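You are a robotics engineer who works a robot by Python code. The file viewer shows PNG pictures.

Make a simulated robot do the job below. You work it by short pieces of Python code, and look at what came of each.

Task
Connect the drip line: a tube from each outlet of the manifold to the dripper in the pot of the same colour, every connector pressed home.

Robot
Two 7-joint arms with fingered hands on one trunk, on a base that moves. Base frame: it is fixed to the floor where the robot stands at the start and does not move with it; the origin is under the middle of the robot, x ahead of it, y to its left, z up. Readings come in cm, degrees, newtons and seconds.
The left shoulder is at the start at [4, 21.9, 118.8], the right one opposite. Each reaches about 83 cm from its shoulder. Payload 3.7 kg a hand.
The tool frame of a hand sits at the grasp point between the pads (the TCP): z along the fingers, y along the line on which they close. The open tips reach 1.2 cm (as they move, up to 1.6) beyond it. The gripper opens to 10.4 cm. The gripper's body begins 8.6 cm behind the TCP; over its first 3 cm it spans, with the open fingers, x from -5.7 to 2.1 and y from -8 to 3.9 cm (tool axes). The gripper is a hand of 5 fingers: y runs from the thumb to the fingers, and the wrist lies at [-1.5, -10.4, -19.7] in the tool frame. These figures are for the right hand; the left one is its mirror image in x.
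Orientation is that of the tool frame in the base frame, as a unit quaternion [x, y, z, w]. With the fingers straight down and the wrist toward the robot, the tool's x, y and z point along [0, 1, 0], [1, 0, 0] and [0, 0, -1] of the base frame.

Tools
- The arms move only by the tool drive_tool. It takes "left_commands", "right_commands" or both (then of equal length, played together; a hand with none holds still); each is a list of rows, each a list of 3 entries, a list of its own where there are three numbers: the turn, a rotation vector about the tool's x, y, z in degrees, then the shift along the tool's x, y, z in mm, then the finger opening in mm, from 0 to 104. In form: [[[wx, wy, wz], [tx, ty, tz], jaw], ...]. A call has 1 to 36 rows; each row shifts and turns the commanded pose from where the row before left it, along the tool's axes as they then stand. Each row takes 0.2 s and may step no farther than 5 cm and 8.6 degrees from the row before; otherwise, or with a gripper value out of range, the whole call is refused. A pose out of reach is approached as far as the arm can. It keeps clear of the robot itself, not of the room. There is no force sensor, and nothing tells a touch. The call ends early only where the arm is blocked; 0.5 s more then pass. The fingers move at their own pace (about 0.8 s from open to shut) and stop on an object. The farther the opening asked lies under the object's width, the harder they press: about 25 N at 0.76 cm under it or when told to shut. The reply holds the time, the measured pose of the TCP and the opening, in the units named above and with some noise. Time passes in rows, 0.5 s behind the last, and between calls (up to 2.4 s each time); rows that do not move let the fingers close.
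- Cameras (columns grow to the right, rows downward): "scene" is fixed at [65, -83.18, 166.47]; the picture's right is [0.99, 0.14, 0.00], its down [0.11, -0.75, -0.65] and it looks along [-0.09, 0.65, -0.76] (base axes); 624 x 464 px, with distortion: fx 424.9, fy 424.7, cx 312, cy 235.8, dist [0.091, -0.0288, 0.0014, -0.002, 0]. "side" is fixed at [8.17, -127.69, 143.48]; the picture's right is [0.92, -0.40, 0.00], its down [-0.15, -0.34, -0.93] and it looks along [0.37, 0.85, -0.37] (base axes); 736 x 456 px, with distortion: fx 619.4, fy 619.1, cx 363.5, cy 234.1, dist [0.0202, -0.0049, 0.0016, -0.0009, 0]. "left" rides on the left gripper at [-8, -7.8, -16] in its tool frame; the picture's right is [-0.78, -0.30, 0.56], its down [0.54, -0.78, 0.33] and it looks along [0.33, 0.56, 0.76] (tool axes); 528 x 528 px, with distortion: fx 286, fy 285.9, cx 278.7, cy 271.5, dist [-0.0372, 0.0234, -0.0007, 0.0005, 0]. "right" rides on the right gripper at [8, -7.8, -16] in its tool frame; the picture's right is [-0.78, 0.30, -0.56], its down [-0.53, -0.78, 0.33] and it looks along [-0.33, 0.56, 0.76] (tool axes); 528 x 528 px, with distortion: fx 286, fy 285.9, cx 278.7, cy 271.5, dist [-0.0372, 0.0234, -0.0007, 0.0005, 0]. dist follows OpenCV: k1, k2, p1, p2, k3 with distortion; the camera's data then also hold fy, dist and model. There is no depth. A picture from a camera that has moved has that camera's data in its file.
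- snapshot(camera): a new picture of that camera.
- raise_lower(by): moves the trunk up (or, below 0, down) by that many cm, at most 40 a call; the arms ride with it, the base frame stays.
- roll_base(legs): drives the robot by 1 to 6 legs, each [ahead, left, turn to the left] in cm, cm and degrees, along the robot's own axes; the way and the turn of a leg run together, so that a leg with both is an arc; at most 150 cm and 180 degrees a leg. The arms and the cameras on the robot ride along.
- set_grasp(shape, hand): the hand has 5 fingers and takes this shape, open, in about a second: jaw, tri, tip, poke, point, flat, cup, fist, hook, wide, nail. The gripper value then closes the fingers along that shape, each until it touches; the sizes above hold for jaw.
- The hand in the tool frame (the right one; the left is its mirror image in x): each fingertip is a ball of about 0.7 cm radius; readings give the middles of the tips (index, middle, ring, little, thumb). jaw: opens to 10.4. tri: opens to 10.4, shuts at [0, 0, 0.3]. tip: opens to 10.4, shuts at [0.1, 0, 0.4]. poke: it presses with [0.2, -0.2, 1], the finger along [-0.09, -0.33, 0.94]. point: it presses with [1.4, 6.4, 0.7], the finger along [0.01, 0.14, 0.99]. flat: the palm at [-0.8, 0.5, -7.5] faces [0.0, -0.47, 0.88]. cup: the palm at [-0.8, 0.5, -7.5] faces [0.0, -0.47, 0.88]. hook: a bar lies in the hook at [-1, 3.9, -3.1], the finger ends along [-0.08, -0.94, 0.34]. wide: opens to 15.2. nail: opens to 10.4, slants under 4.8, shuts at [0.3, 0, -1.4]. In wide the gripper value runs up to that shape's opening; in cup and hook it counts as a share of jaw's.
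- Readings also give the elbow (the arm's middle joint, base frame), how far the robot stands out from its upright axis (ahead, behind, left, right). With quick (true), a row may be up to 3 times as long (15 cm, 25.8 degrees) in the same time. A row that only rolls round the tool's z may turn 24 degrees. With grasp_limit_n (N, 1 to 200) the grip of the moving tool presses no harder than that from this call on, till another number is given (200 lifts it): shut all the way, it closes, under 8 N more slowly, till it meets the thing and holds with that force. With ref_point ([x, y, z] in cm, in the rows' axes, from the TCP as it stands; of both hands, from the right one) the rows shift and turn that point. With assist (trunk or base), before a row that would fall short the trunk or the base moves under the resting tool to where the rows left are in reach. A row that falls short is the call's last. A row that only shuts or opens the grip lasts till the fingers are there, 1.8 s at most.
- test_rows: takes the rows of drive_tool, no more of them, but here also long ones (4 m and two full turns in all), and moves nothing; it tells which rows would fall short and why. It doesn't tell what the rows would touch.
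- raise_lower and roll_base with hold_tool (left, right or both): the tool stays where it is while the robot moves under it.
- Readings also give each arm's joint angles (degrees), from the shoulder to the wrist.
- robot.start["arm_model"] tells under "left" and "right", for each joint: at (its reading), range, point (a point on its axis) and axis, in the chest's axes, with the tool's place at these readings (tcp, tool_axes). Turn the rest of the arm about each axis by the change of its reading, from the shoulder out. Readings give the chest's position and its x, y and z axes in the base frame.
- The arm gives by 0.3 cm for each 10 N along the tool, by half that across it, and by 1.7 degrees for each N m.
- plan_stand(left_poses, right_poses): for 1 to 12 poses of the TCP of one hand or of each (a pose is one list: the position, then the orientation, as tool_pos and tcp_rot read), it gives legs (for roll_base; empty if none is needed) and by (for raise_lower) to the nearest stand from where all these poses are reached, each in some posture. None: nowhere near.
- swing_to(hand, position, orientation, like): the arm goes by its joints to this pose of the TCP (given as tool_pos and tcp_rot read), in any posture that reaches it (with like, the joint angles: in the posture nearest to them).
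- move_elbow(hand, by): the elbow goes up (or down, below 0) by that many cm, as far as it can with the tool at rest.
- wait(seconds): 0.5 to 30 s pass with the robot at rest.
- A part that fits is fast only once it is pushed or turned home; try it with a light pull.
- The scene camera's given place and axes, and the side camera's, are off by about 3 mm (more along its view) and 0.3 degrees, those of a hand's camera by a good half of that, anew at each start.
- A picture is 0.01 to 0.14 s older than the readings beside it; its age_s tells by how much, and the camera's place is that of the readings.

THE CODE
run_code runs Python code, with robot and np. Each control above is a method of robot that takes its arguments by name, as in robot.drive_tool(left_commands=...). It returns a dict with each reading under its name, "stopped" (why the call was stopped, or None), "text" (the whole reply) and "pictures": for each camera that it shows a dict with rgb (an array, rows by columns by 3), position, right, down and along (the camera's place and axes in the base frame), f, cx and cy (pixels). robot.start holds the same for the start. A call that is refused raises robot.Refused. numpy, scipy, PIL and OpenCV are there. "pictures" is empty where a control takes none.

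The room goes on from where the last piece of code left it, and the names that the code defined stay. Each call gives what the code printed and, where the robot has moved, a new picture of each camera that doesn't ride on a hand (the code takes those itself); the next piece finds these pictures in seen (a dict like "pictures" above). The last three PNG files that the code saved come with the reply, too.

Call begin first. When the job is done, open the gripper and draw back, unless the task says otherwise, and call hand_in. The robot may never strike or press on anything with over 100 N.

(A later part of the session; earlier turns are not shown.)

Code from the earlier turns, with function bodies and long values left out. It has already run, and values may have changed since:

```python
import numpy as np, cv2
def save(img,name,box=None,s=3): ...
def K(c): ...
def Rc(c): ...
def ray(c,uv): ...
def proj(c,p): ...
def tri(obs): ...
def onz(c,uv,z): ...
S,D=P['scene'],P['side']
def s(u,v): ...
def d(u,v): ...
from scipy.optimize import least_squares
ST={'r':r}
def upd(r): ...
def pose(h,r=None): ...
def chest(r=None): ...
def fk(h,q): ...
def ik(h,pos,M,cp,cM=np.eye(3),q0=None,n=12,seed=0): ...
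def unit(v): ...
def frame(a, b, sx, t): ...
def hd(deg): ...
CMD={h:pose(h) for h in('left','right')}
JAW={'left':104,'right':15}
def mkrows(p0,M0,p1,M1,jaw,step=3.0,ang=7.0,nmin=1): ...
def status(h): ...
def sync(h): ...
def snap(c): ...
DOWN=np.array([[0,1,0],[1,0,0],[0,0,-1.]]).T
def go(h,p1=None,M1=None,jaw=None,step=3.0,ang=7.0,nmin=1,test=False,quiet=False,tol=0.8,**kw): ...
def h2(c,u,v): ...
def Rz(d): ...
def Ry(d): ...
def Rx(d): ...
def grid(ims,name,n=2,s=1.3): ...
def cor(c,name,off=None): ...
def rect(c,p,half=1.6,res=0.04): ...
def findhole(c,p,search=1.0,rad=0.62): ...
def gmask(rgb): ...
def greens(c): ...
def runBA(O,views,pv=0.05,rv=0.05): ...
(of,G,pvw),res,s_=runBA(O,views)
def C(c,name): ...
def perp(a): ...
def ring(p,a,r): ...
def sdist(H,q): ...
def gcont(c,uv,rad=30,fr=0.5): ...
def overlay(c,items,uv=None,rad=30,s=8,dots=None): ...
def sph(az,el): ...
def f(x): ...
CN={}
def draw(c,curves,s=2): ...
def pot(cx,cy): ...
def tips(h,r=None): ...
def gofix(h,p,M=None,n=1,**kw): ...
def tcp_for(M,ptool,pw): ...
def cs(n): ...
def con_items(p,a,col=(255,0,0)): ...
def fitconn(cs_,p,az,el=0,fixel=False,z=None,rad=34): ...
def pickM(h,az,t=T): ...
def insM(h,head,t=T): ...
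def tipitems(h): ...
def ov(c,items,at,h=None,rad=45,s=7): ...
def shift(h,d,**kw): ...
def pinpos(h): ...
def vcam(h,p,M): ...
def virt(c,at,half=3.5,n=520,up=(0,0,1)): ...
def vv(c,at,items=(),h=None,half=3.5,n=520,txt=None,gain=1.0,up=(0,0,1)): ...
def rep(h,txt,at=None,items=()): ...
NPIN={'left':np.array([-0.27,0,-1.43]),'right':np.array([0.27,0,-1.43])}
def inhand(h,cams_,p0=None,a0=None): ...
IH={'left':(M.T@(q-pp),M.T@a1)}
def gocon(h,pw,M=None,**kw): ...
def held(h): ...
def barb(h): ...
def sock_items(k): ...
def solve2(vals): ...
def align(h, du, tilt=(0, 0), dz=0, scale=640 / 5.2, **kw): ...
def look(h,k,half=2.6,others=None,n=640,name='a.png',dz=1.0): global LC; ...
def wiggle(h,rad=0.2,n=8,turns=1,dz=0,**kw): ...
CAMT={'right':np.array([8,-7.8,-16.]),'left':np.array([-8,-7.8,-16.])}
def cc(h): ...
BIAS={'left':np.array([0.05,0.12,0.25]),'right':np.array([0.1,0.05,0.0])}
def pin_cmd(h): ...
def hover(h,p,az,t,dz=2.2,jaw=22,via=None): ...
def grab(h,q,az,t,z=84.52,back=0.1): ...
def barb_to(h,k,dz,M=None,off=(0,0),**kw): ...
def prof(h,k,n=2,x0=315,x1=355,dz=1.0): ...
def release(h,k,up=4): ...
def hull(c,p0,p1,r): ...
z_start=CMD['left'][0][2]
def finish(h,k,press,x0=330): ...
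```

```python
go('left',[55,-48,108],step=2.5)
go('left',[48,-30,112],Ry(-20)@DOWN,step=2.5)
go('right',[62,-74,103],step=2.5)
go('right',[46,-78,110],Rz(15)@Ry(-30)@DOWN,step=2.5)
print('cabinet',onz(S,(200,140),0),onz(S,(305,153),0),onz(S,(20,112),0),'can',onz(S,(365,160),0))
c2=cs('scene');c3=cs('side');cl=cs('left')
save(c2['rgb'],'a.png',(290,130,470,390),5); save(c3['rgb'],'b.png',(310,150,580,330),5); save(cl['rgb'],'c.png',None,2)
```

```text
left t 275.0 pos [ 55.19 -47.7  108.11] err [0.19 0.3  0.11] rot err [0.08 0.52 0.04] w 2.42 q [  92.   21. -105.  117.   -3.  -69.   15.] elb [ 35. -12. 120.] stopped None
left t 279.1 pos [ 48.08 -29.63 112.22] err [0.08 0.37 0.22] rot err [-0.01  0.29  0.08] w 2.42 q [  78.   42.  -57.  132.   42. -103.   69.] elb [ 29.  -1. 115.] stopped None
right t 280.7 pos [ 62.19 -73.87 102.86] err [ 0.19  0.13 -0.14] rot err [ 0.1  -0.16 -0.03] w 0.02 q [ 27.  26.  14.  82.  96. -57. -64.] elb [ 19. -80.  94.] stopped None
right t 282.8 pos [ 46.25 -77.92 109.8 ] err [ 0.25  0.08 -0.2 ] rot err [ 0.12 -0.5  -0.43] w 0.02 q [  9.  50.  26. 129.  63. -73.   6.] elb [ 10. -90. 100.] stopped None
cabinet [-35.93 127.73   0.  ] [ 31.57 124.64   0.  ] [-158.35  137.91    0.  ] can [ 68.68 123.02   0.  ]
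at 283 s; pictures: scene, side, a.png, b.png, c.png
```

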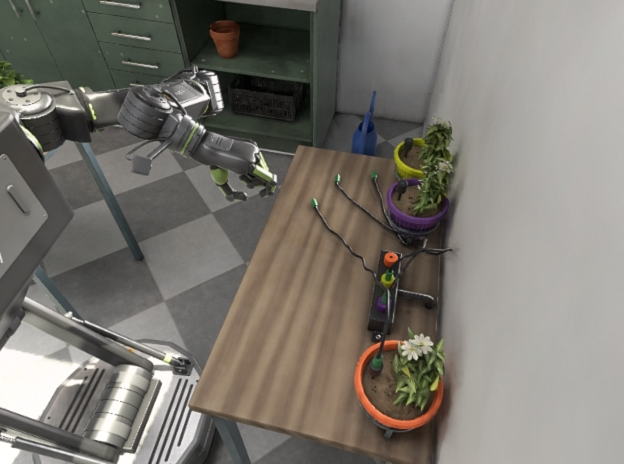

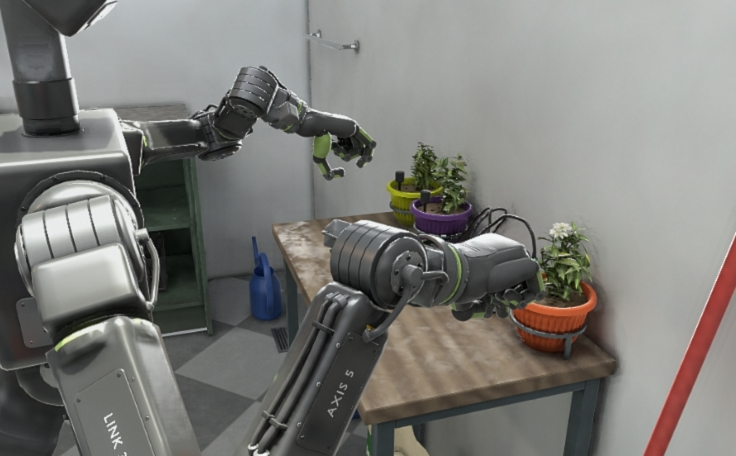

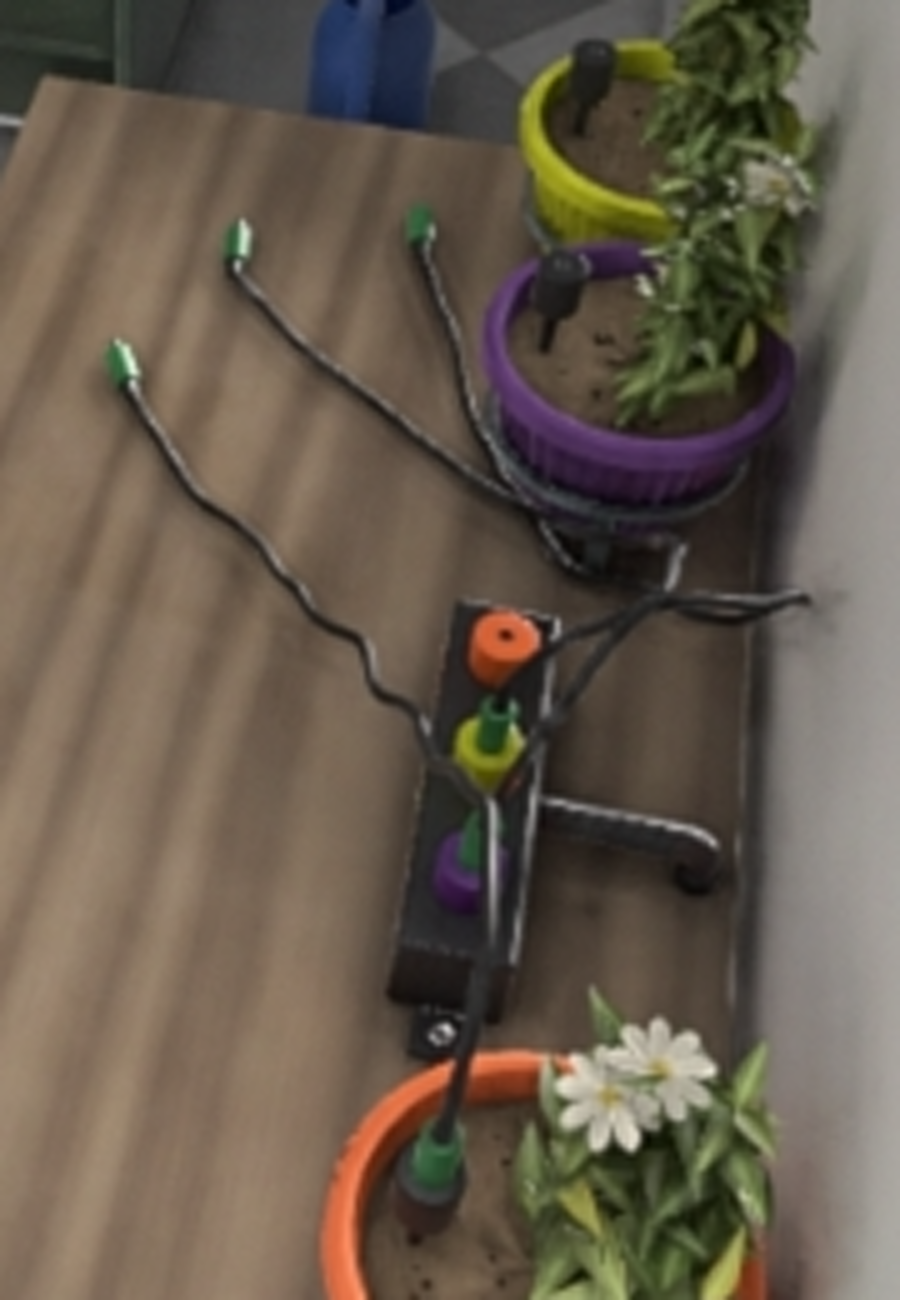

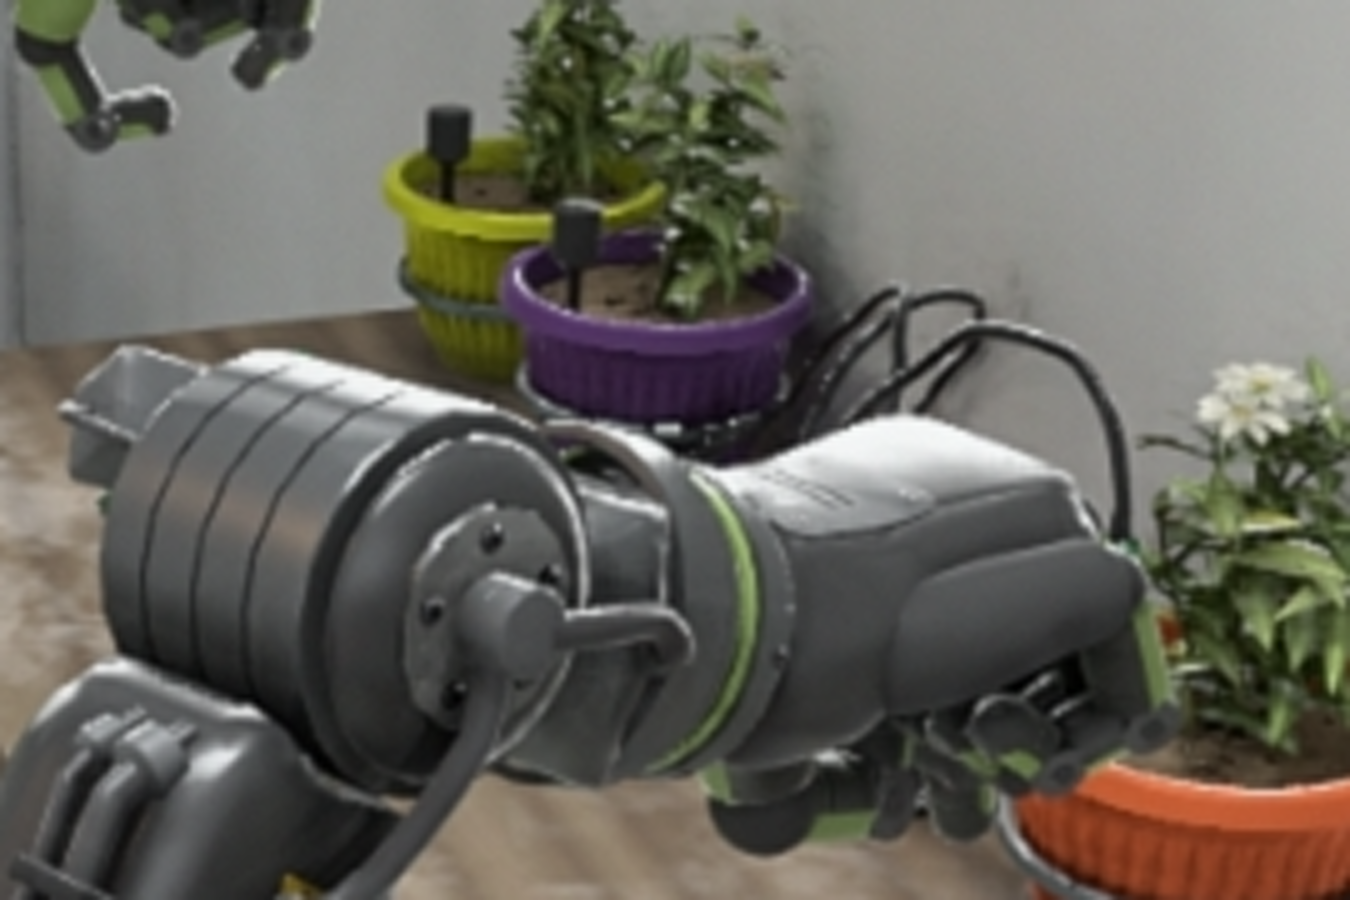

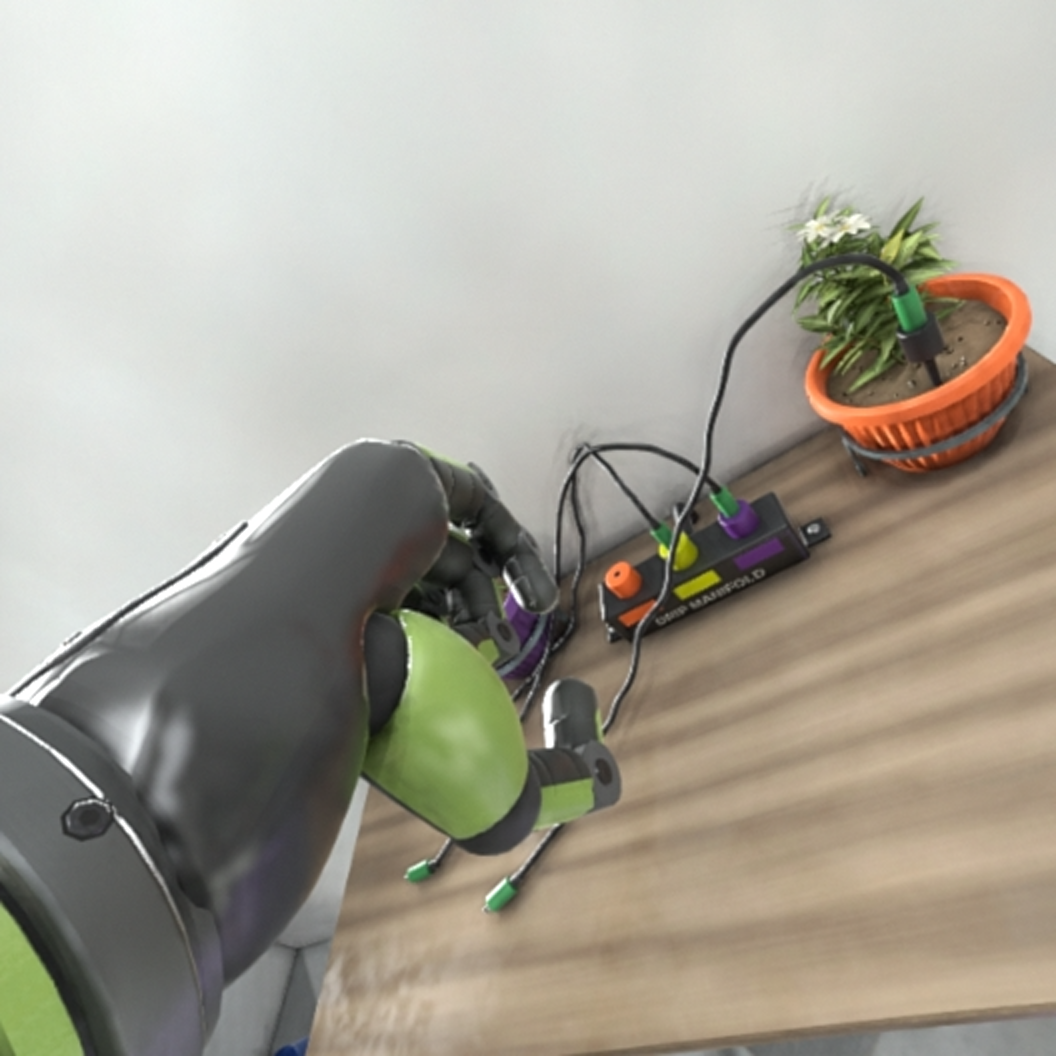

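```python
b0=np.array(ST['r']['robot x, y, heading']); old={h:CMD[h] for h in CMD}
r=upd(robot.roll_base(legs=[[0.3,57,0]])); print(r['text'])
r=upd(robot.set_grasp(shape='nail',hand='right')); JAW['right']=22
sync('left');sync('right')
go('right',[52,-8,104],DOWN); cr=cs('right'); save(cr['rgb'],'a.png',None,2)
c2=cs('scene')
for k,uv,az in [('Al',(314.3,202.5),112),('Bl',(337.7,178.5),88),('Cl',(374.2,175.5),92)]:
    p=onz(c2,uv,85.05); CN[k]=fitconn([cr,c2],p,az,0,True,85.05); print(k,p,CN[k])
grid([vv(c,CN[k][0],con_items(CN[k][0],hd(CN[k][1][0])),half=4,n=400) for c in (cr,c2) for k in('Al','Bl','Cl')],'b.png',3,1)
```

```text
clock: 286.0
left_tool_pos: [49.0, 27.54, 112.24]
left_tcp_rot: [0.701, 0.692, 0.119, 0.123]
left_width: 2.42
left_shape: nail
left_fingertips: [[-0.3, 1.87, -1.46], [0.93, -0.33, -4.84], [2.53, -0.67, -5.51], [3.58, -0.75, -6.26], [-0.23, -2.02, -1.42]]
left_joint angles: [77.9, 42.2, -56.7, 132.2, 41.5, -103.1, 69.1]
left_elbow: [31.19, 55.38, 114.97]
right_tool_pos: [46.53, -20.84, 109.94]
right_tcp_rot: [0.594, 0.76, 0.206, 0.163]
right_width: 0.02
right_shape: poke
right_fingertips: [[0.21, 0.09, 0.24], [-0.94, -0.41, -4.75], [-2.46, -0.68, -5.51], [-3.89, -0.84, -6.07], [0.64, -0.31, -4.16]]
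right_joint angles: [8.5, 49.8, 26.3, 129.1, 63.1, -72.8, 5.9]
right_elbow: [9.71, -32.62, 99.73]
trunk travel left (down, up): [-42.7, 4.5]
robot x, y, heading: [1.78, 13.82, -0.8]
stands out: [51.7, 32.5, 49.7, 53.9]
chest position: [1.98, 14.38, 118.96]
chest axes: [[0.9999, -0.0169, -0.0014], [0.0168, 0.9999, -0.0019], [0.0014, 0.0019, 1.0]]
right t 288.9 pos [ 51.84  -7.83 103.89] err [-0.16  0.17 -0.11] rot err [-0.16 -0.16  0.  ] w 2.31 q [  54.   37.  -31.  115.   42. -106.   40.] elb [ 27. -27. 105.] stopped None
Al [55.25 -1.56 85.05] (array([55.13, -1.71, 85.05]), array([110.81,   0.01]))
Bl [60.61  9.01 85.05] (array([60.3 ,  8.99, 85.05]), array([88.76,  0.  ]))
Cl [70.9  11.76 85.05] (array([70.6 , 12.04, 85.04]), array([90.79, -0.01]))
at 289 s; pictures: scene, side, a.png, b.png
```

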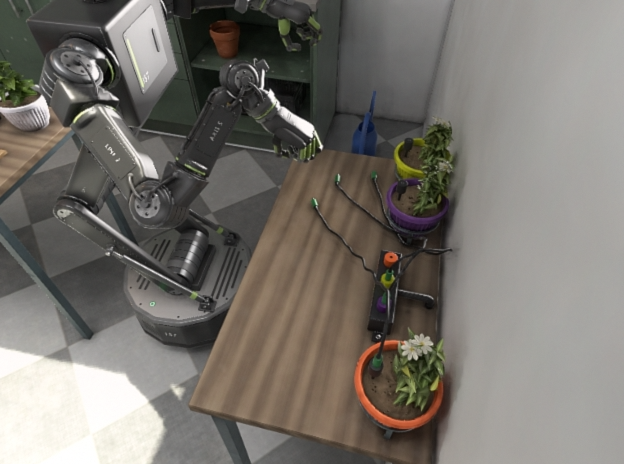

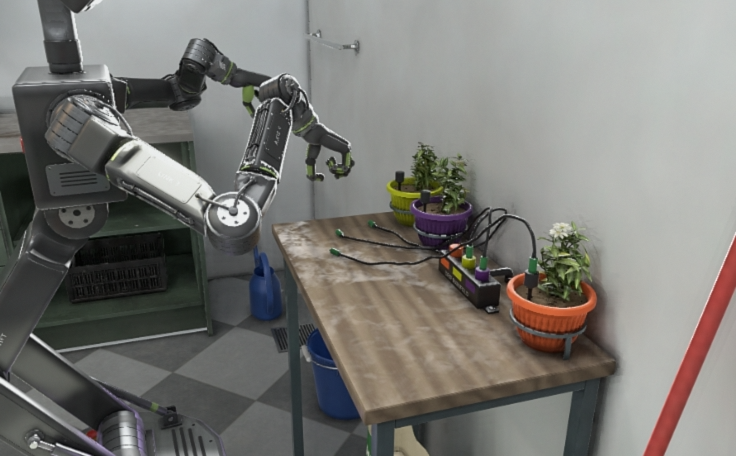

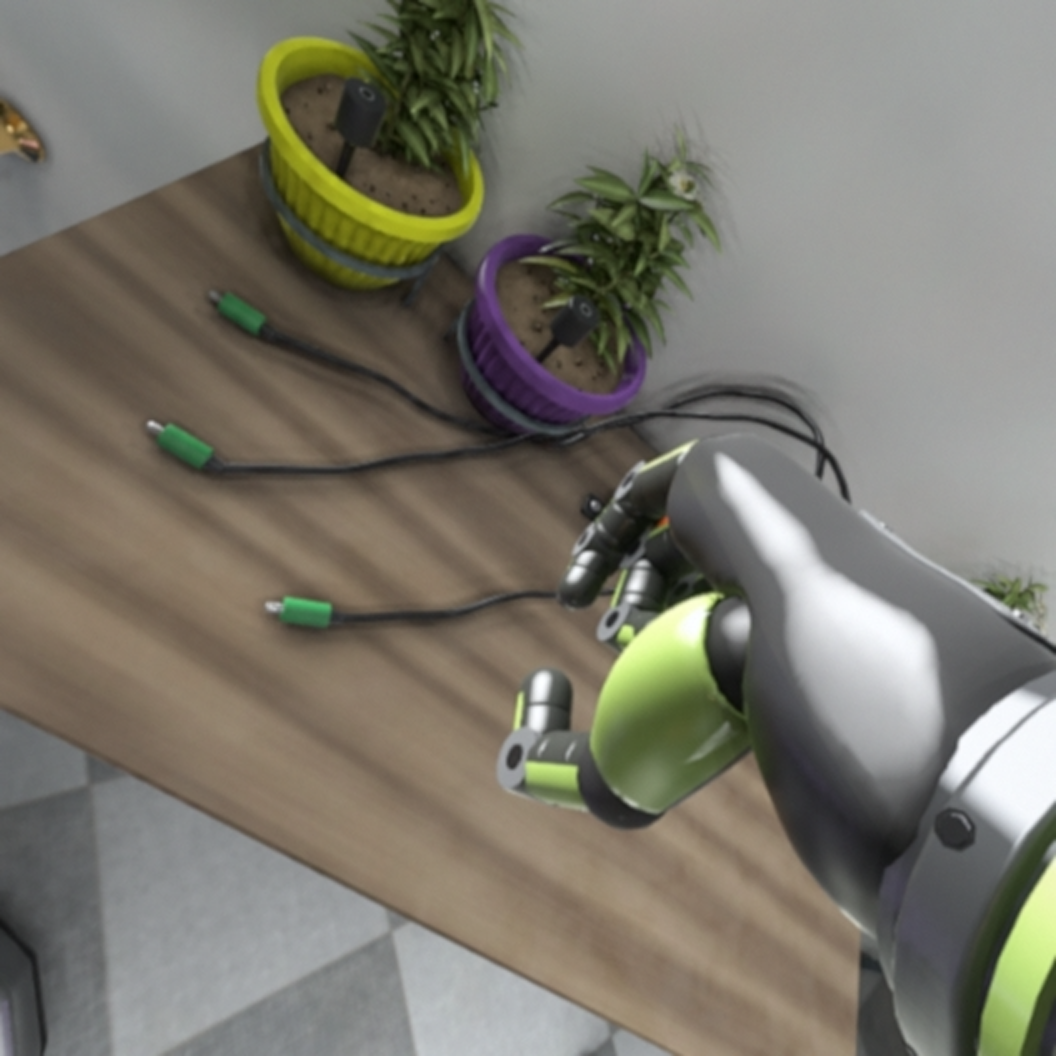

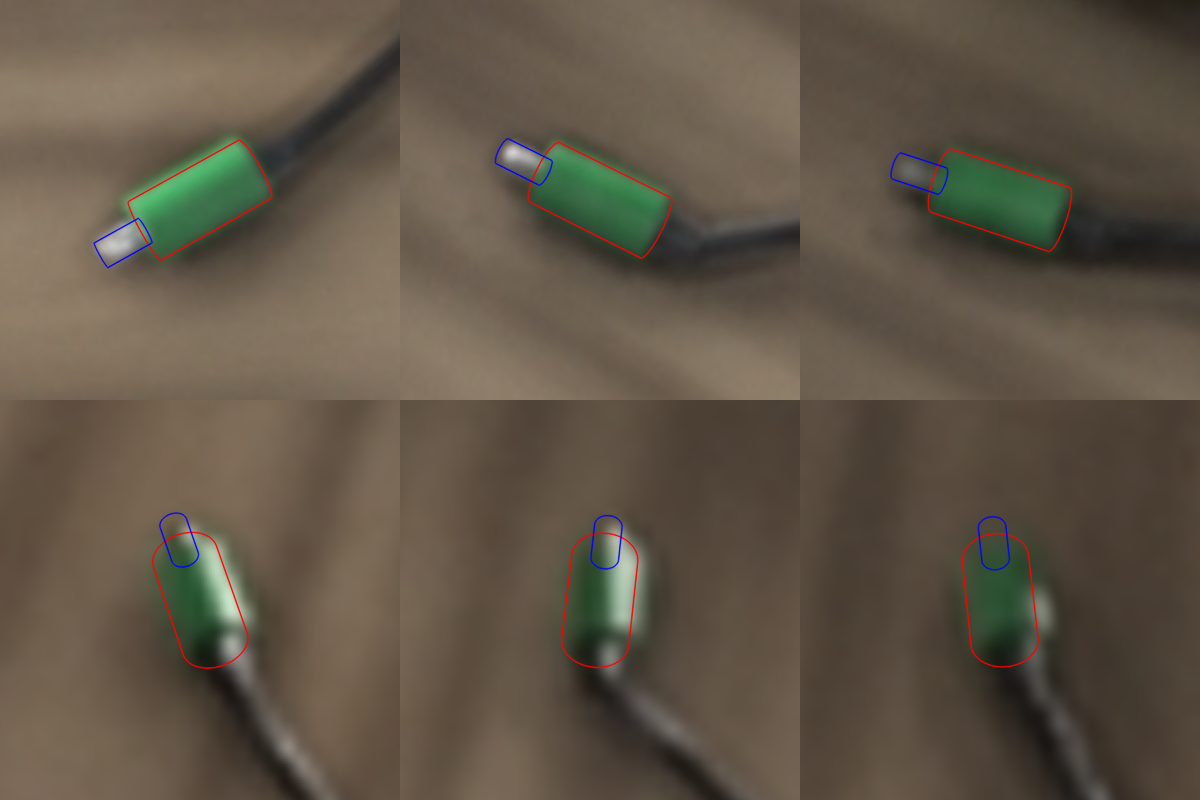

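```python
BIAS['right']=np.array([-0.1,0.1,-0.05])
q,az=hover('right',CN['Al'][0],CN['Al'][1][0],13)
def touch(h,q,az,t,z0,back=0.1,zmin=None):
    Mp=pickM(h,az,t); g=np.array([q[0],q[1],z0])-hd(az)*back
    go(h,tcp_for(Mp,NPIN[h],g+[0,0,0.8]),Mp,step=1,quiet=True)
    go(h,tcp_for(Mp,NPIN[h],g),Mp,step=.3,quiet=True)
    def pat():
        return cv2.cvtColor(snap(h)['rgb'],cv2.COLOR_RGB2GRAY).astype(np.float32)
    prev=pat(); box=(slice(20,260),slice(20,220)) if h=='right' else (slice(20,260),slice(330,520))
    for i in range(5):
        shift(h,[0,0,-0.15],quiet=True); cur=pat()
        W=np.eye(2,3,dtype=np.float32)
        try: _,W=cv2.findTransformECC(prev[box],cur[box],W,cv2.MOTION_TRANSLATION,(3,50,1e-5),None,5)
        except Exception as e: pass
        mv=np.hypot(W[0,2],W[1,2]); prev=cur
        print('pin cmd z',pin_cmd(h)[2].round(2),'read err',(pose(h)[0]-CMD[h][0]).round(2),'img move',mv.round(2))
        if mv<0.45 and i>0: break
    return pin_cmd(h)[2]
zt=touch('right',q,az,13,85.35)
```

```text
every row is in reach
right fingertips at the last pose, as now bent (base frame): [[56.8, -1.0, 94.0], [55.5, -3.6, 96.9], [55.9, -5.3, 97.4], [56.2, -6.5, 97.8], [53.3, -2.5, 94.1]]
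right t 290.5 pos [54.99 -1.54 92.69] err [-0.22  0.22  0.04] rot err [-0.17 -0.19  0.  ] w 2.29 q [ 41.  33. -31. 100.  52. -78.  18.] elb [ 24. -25.  99.] stopped None
right t 291.9 pos [55.16 -1.8  85.8 ] err [-0.05 -0.04 -0.05] rot err [-0.04  0.02 -0.14] w 2.29 q [ 34.  32. -32.  95.  49. -69.  14.] elb [ 22. -24.  97.] stopped None
seen [55.13 -1.83 85.1 ] [112.12  -0.  ] expected [55.23 -1.81 85.1 ] 110.81193930526803
pin cmd z 85.2 read err [ 0.03  0.08 -0.01] img move 1.54
pin cmd z 85.05 read err [0.03 0.08 0.03] img move 1.71
pin cmd z 84.9 read err [-0.05  0.07 -0.03] img move 2.17
pin cmd z 84.75 read err [-0.18  0.08 -0.05] img move 0.64
pin cmd z 84.6 read err [-0.14  0.07  0.08] img move 0.45
at 296 s; pictures: scene, side, a.png
```

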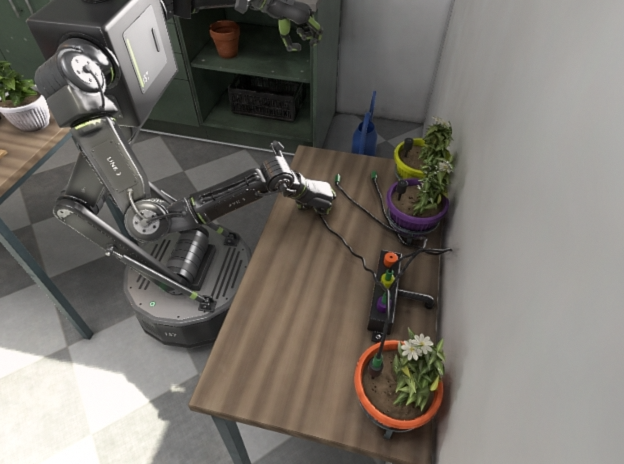

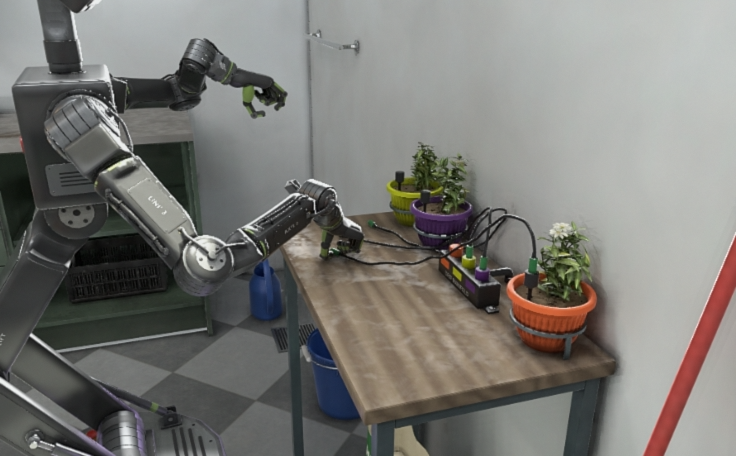

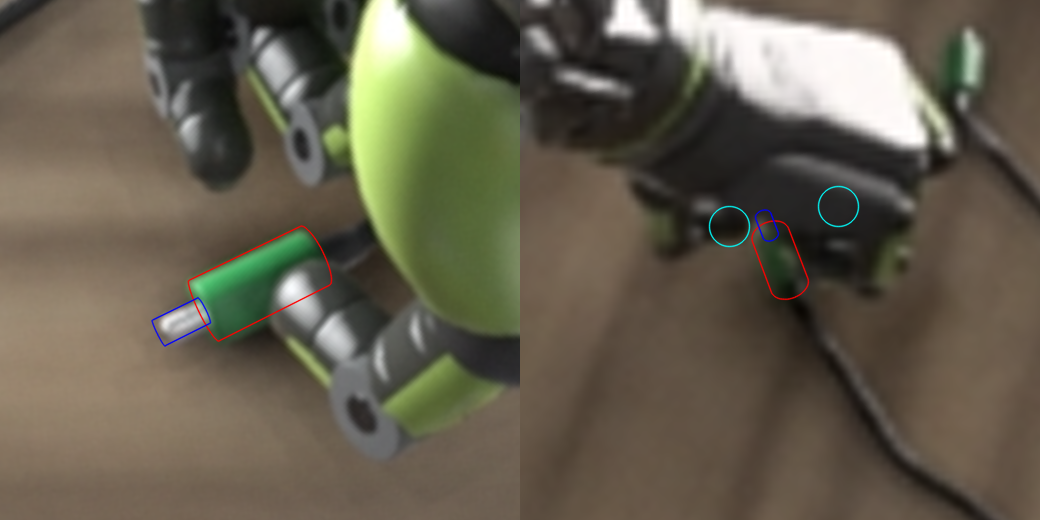

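```python
shift('right',[0,0,0.5])
q,an=fitconn([cc('right')],q,az,0,True,85.02); az=an[0]; print(q,az)
grab('right',q,az,13,z=84.72)
```

```text
right t 297.2 pos [55.13 -1.77 83.58] err [-0.02  0.1  -0.07] rot err [-0.01  0.01  0.11] w 2.29 q [ 33.  32. -33.  92.  50. -66.  10.] elb [ 22. -24.  97.] stopped None
[54.97 -1.93 85.03] 109.80382011348117
right t 299.6 pos [55.03 -1.86 83.27] err [0.04 0.11 0.  ] rot err [ 0.03 -0.09 -0.23] w 2.3 q [ 32.  31. -33.  93.  47. -66.  14.] elb [ 21. -24.  97.] stopped None
right t 301.1 pos [55.04 -1.82 83.38] err [0.05 0.15 0.11] rot err [ 0.03 -0.09 -0.23] w 0.95 q [ 32.  31. -33.  93.  47. -66.  14.] elb [ 21. -24.  96.] stopped None
right t 301.8 pos [55.02 -1.79 83.6 ] err [ 0.03  0.18 -0.17] rot err [ 0.07  0.16 -0.21] w 0.91 q [ 32.  32. -33.  94.  48. -66.  14.] elb [ 21. -24.  97.] stopped None
right t 302.6 pos [55.02 -1.8  83.63] err [ 0.03  0.17 -0.14] rot err [ 0.1  -0.   -0.23] w 0.87 q [ 32.  32. -33.  94.  48. -66.  14.] elb [ 21. -24.  97.] stopped None
right t 303.3 pos [55.02 -1.79 83.62] err [ 0.03  0.18 -0.15] rot err [ 0.1  -0.   -0.23] w 0.78 q [ 32.  32. -33.  94.  48. -66.  14.] elb [ 21. -24.  97.] stopped None
right t 304.6 pos [55.1  -1.8  86.31] err [0.11 0.17 0.04] rot err [ 0.03 -0.09 -0.23] w 0.75 q [ 34.  32. -32.  96.  48. -70.  16.] elb [ 22. -24.  97.] stopped None
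(array([ 0.37,  0.  , -1.41]), array([ 0.97, -0.  ,  0.22])) [[0.46, 0.93, -1.31], [-0.84, -0.16, -5.89], [-2.49, -0.39, -6.51], [-3.66, -0.51, -7.0], [0.28, -1.31, -1.46]]
at 305 s; pictures: scene, side, a.png
```

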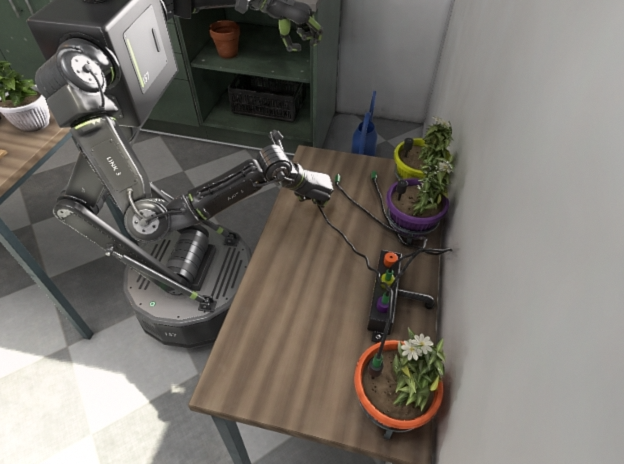

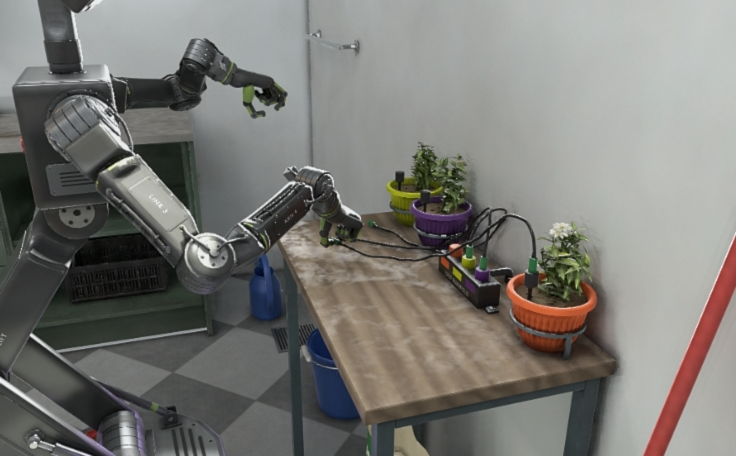

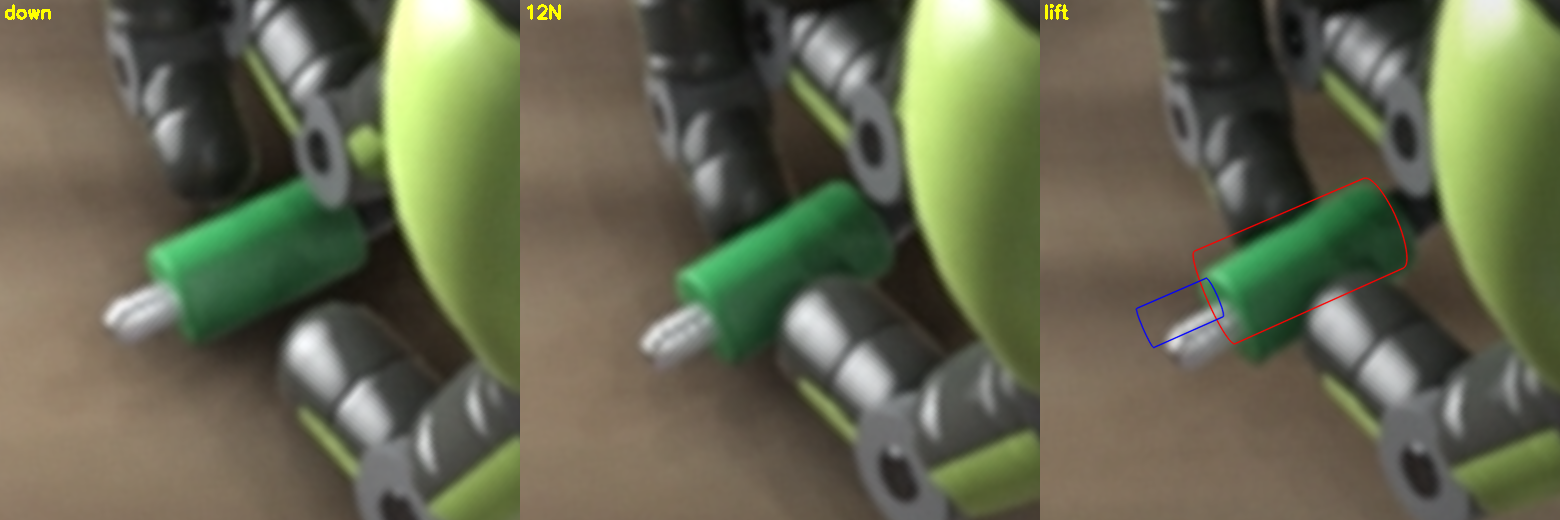

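```python
def refit_ih(h):
    c=cc(h); p0,M=CMD[h]; g=p0+M@IH[h][0]; a=M@IH[h][1]
    qs=gcont(c,proj(c,g),34); u,v=perp(a); view=unit(g-c['position'])
    def un(x): return g+x[:3],unit(a+x[3]*u+x[4]*v)
    def f(x,sc):
        p,aa=un(x); e=sdist(hull(c,p-aa*1.27,p+aa*1.27,.66),qs); e=np.sign(e)*np.sqrt(np.log1p((e/sc)**2))*sc
        return np.r_[e,x[:3]@view*30,(aa-a)@view*20]
    x=np.zeros(5)
    for sc in (2,1,.6): x=least_squares(f,x,args=(sc,)).x
    p,aa=un(x); IH[h]=(M.T@(p-p0),M.T@aa); print('IH',IH[h]); return vv(c,p,con_items(p,aa))
t1=refit_ih('right')
gocon('right',[57,-8,92],step=1.2)
gocon('right',[58,-14,100],step=1.5)
Mi=insM('right',-22,11)
if gocon('right',[62,-18,102],Mi,test=True): gocon('right',[62,-18,102],Mi,step=1.5,ang=5)
t2=refit_ih('right'); grid([t1,t2],'a.png',2,1)
r=upd(robot.set_grasp(shape='poke',hand='left')); JAW['left']=0
Mo=Rz(-38)@Ry(-57)@DOWN; po=np.array([47,20,92.5])-Mo@CAMT['left']
print(po,proj(vcam('left',po,Mo),G['m_or']))
go('left',po+[-3,2,6],Mo,test=True)
save(cc('right')['rgb'],'b.png',None,2)
```

```text
IH (array([ 0.3 , -0.07, -1.41]), array([ 0.95, -0.16,  0.28]))
right t 306.9 pos [57.16 -7.73 90.51] err [ 0.1   0.22 -0.04] rot err [ 0.1  -0.   -0.23] w 0.74 q [ 39.  37. -28.  92.  57. -73.   9.] elb [ 23. -26. 100.] stopped None
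right t 308.9 pos [ 58.05 -13.97  98.54] err [-0.01 -0.02 -0.01] rot err [ 0.1  -0.   -0.23] w 0.77 q [ 49.  42. -24.  87.  66. -82.   4.] elb [ 25. -29. 105.] stopped None
every row is in reach
right fingertips at the last pose, as now bent (base frame): [[62.5, -16.9, 101.9], [58.1, -16.4, 103.9], [57.7, -16.5, 105.7], [57.4, -16.6, 107.0], [61.4, -19.1, 101.9]]
right t 313.7 pos [ 63.35 -18.35 102.01] err [-0.02  0.13 -0.01] rot err [-0.39 -0.01  0.16] w 0.78 q [ 30.  57. -34. 106.  21. -22. -42.] elb [ 15. -34. 104.] stopped None
IH (array([ 0.25, -0.26, -1.3 ]), array([0.94, 0.18, 0.3 ]))
[65.85 15.43 90.33] [474.16 168.47]
every row is in reach
left fingertips at the last pose, as now bent (base frame): [[63.2, 17.1, 96.7], [60.5, 20.6, 98.6], [60.8, 22.3, 98.7], [61.2, 23.8, 98.8], [59.7, 18.7, 98.7]]
at 316 s; pictures: scene, side, a.png, b.png
```

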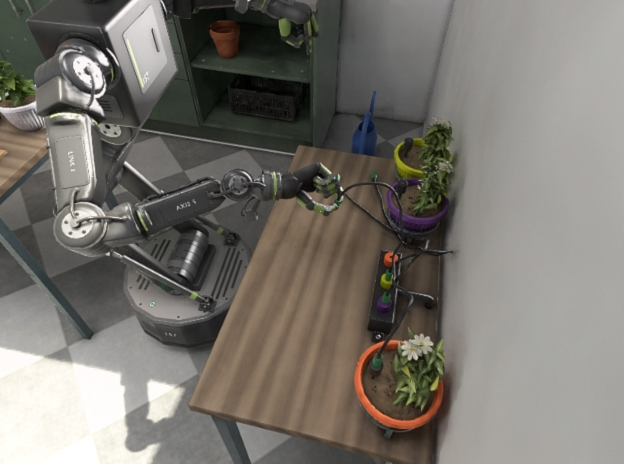

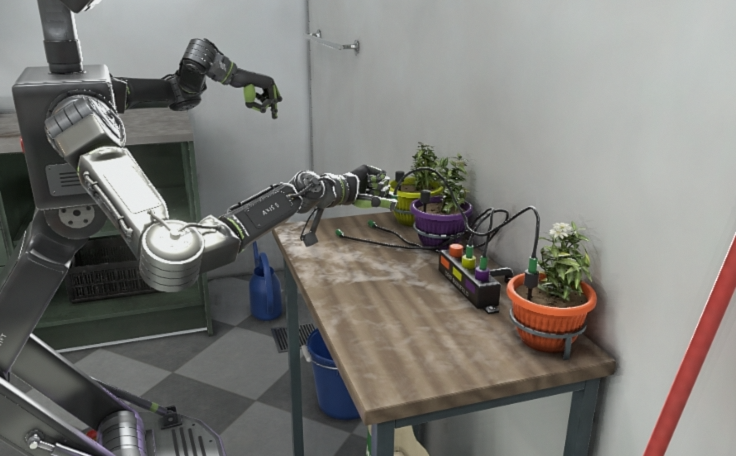

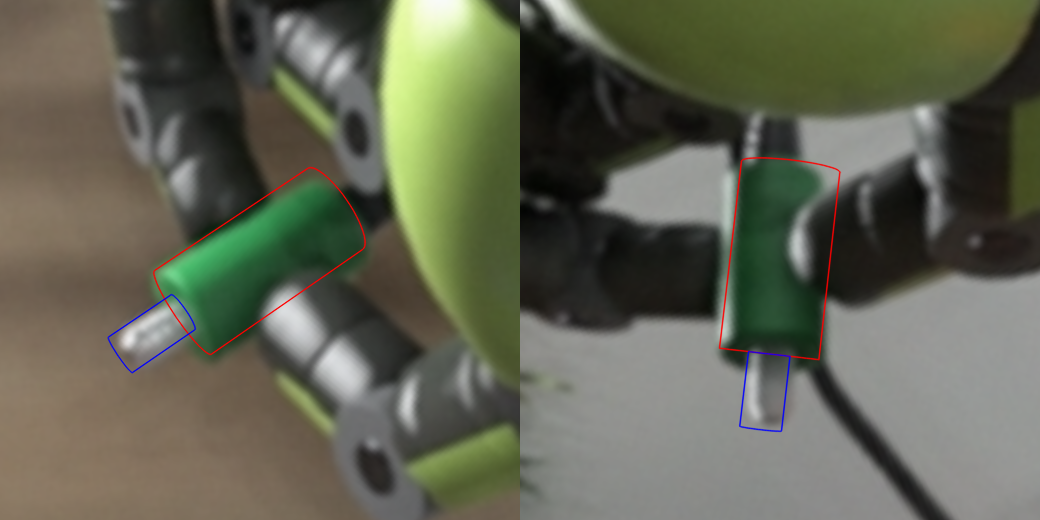

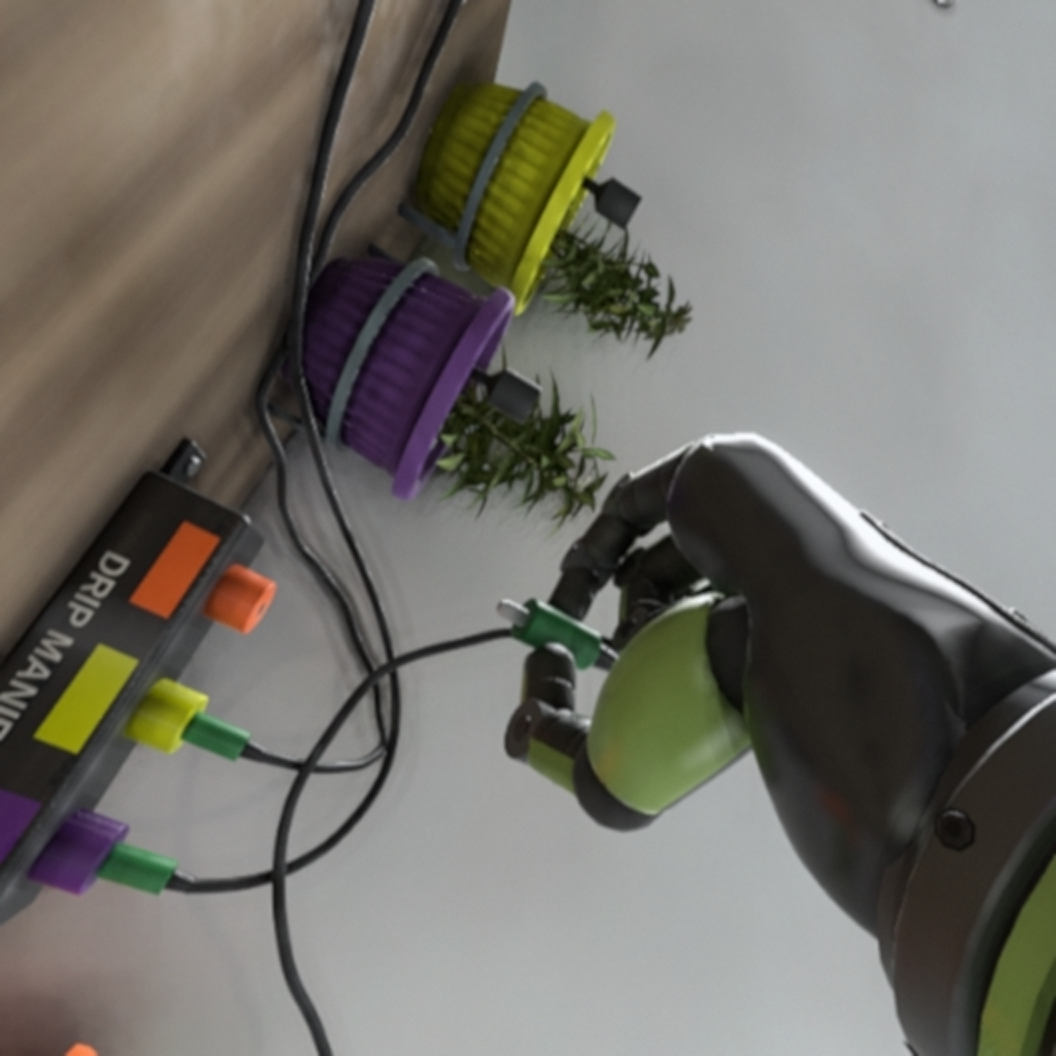

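```python
IH['right']=(np.array([0.3,-0.05,-1.45]),unit([0.98,0,0.19]))
go('left',po+[-3,2,6],Mo); go('left',po,Mo)
if barb_to('right','m_or',5,off=(-1,0.5),test=True):
    barb_to('right','m_or',5,off=(-1,0.5),step=1.2)
    barb_to('right','m_or',1.2,step=.8)
    look('right','m_or',dz=1.6); print(cc('right')['position'])
    save(cc('left')['rgb'],'b.png',None,2)
```

```text
left t 317.8 pos [62.89 17.36 96.49] err [ 0.04 -0.07  0.16] rot err [ 0.08 -0.18  0.06] w 0.02 q [ 36.  32. -49.  93. -28.  -5.  74.] elb [23. 51. 97.] stopped None
left t 319.6 pos [65.83 15.74 90.8 ] err [-0.02  0.31  0.47] rot err [ 0.04 -0.09  0.01] w 0.02 q [ 31.  19. -39.  76. -33.   7.  66.] elb [23. 45. 94.] stopped None
every row is in reach
right fingertips at the last pose, as now bent (base frame): [[74.8, -20.9, 98.5], [70.4, -20.4, 100.5], [70.1, -20.5, 102.3], [69.8, -20.6, 103.5], [73.8, -23.1, 98.6]]
right t 323.2 pos [ 75.78 -22.19  98.54] err [ 0.04  0.3  -0.02] rot err [-0.16 -0.06  0.06] w 0.79 q [ 63.  48. -71.  66.  40.   1. -50.] elb [ 26. -31. 109.] stopped None
right t 324.8 pos [ 76.65 -22.79  94.72] err [-0.09  0.2  -0.04] rot err [-0.39 -0.01  0.16] w 0.79 q [ 62.  44. -75.  57.  40.   7. -48.] elb [ 27. -29. 108.] stopped None
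[ 57.58 -23.94  90.04]
at 325 s; pictures: scene, side, a.png, b.png
```

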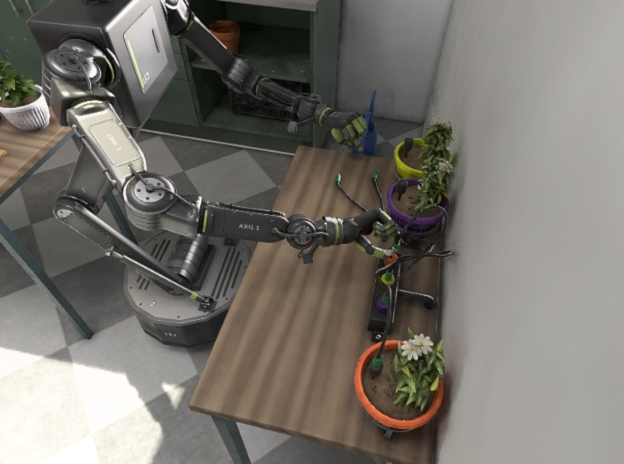

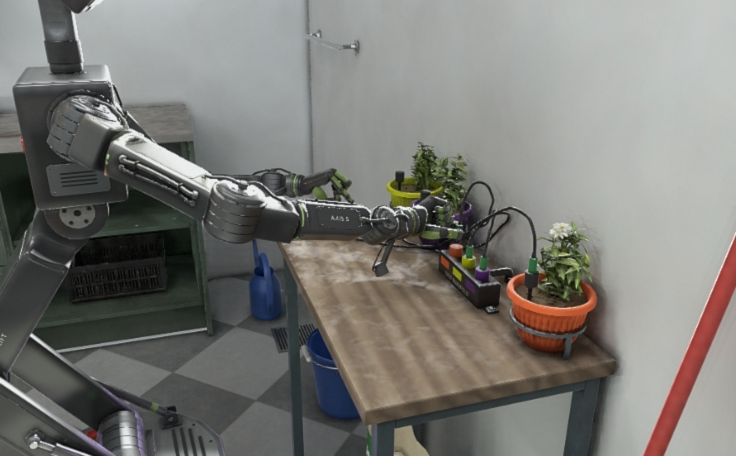

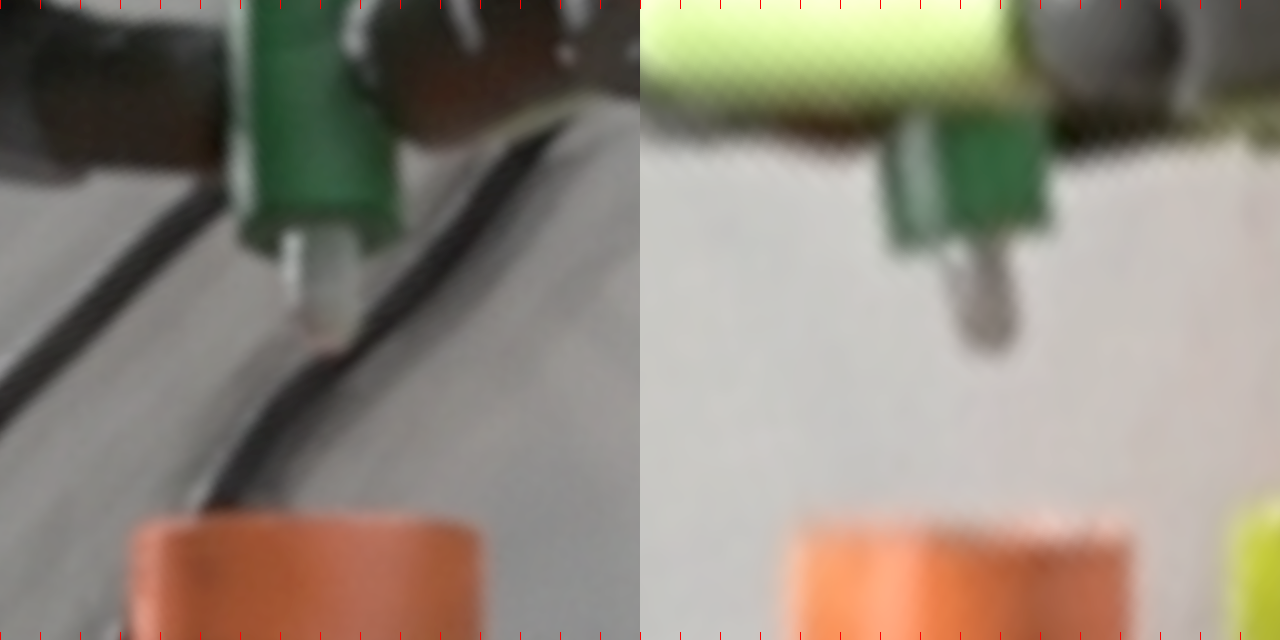

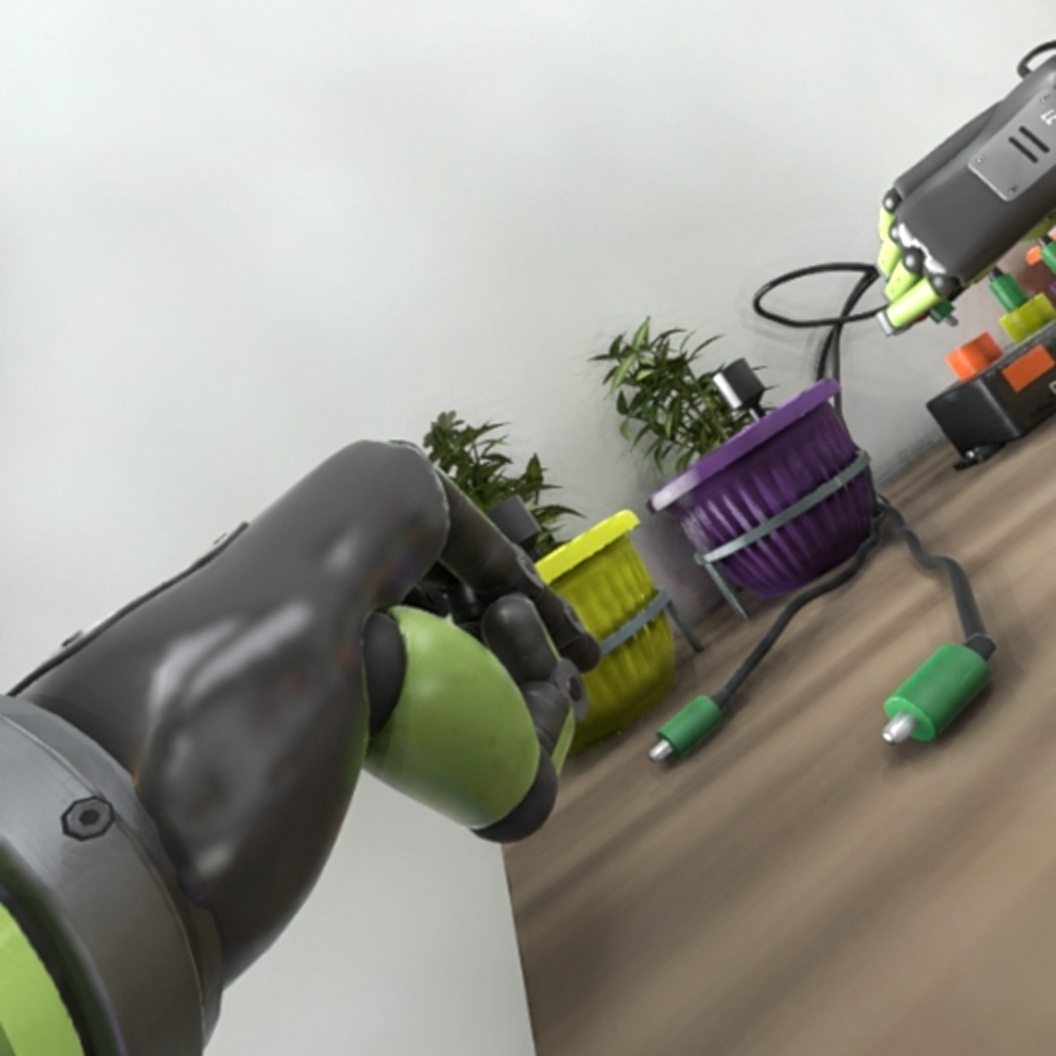

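```python
align('right',[18,28],[-3,-4.7],dz=-1.0)
look('right','m_or',dz=1.3); print(cc('right')['position'])
```

```text
offset [-0.17 -0.16] lean [3.47 3.27]
right t 326.6 pos [ 76.77 -22.77  93.73] err [ 0.01  0.19 -0.07] rot err [-0.19  0.05  0.09] w 0.79 q [ 58.  42. -70.  53.  41.  13. -51.] elb [ 27. -28. 106.] stopped None
[ 57.93 -23.61  87.89]
at 327 s; pictures: scene, side, a.png
```

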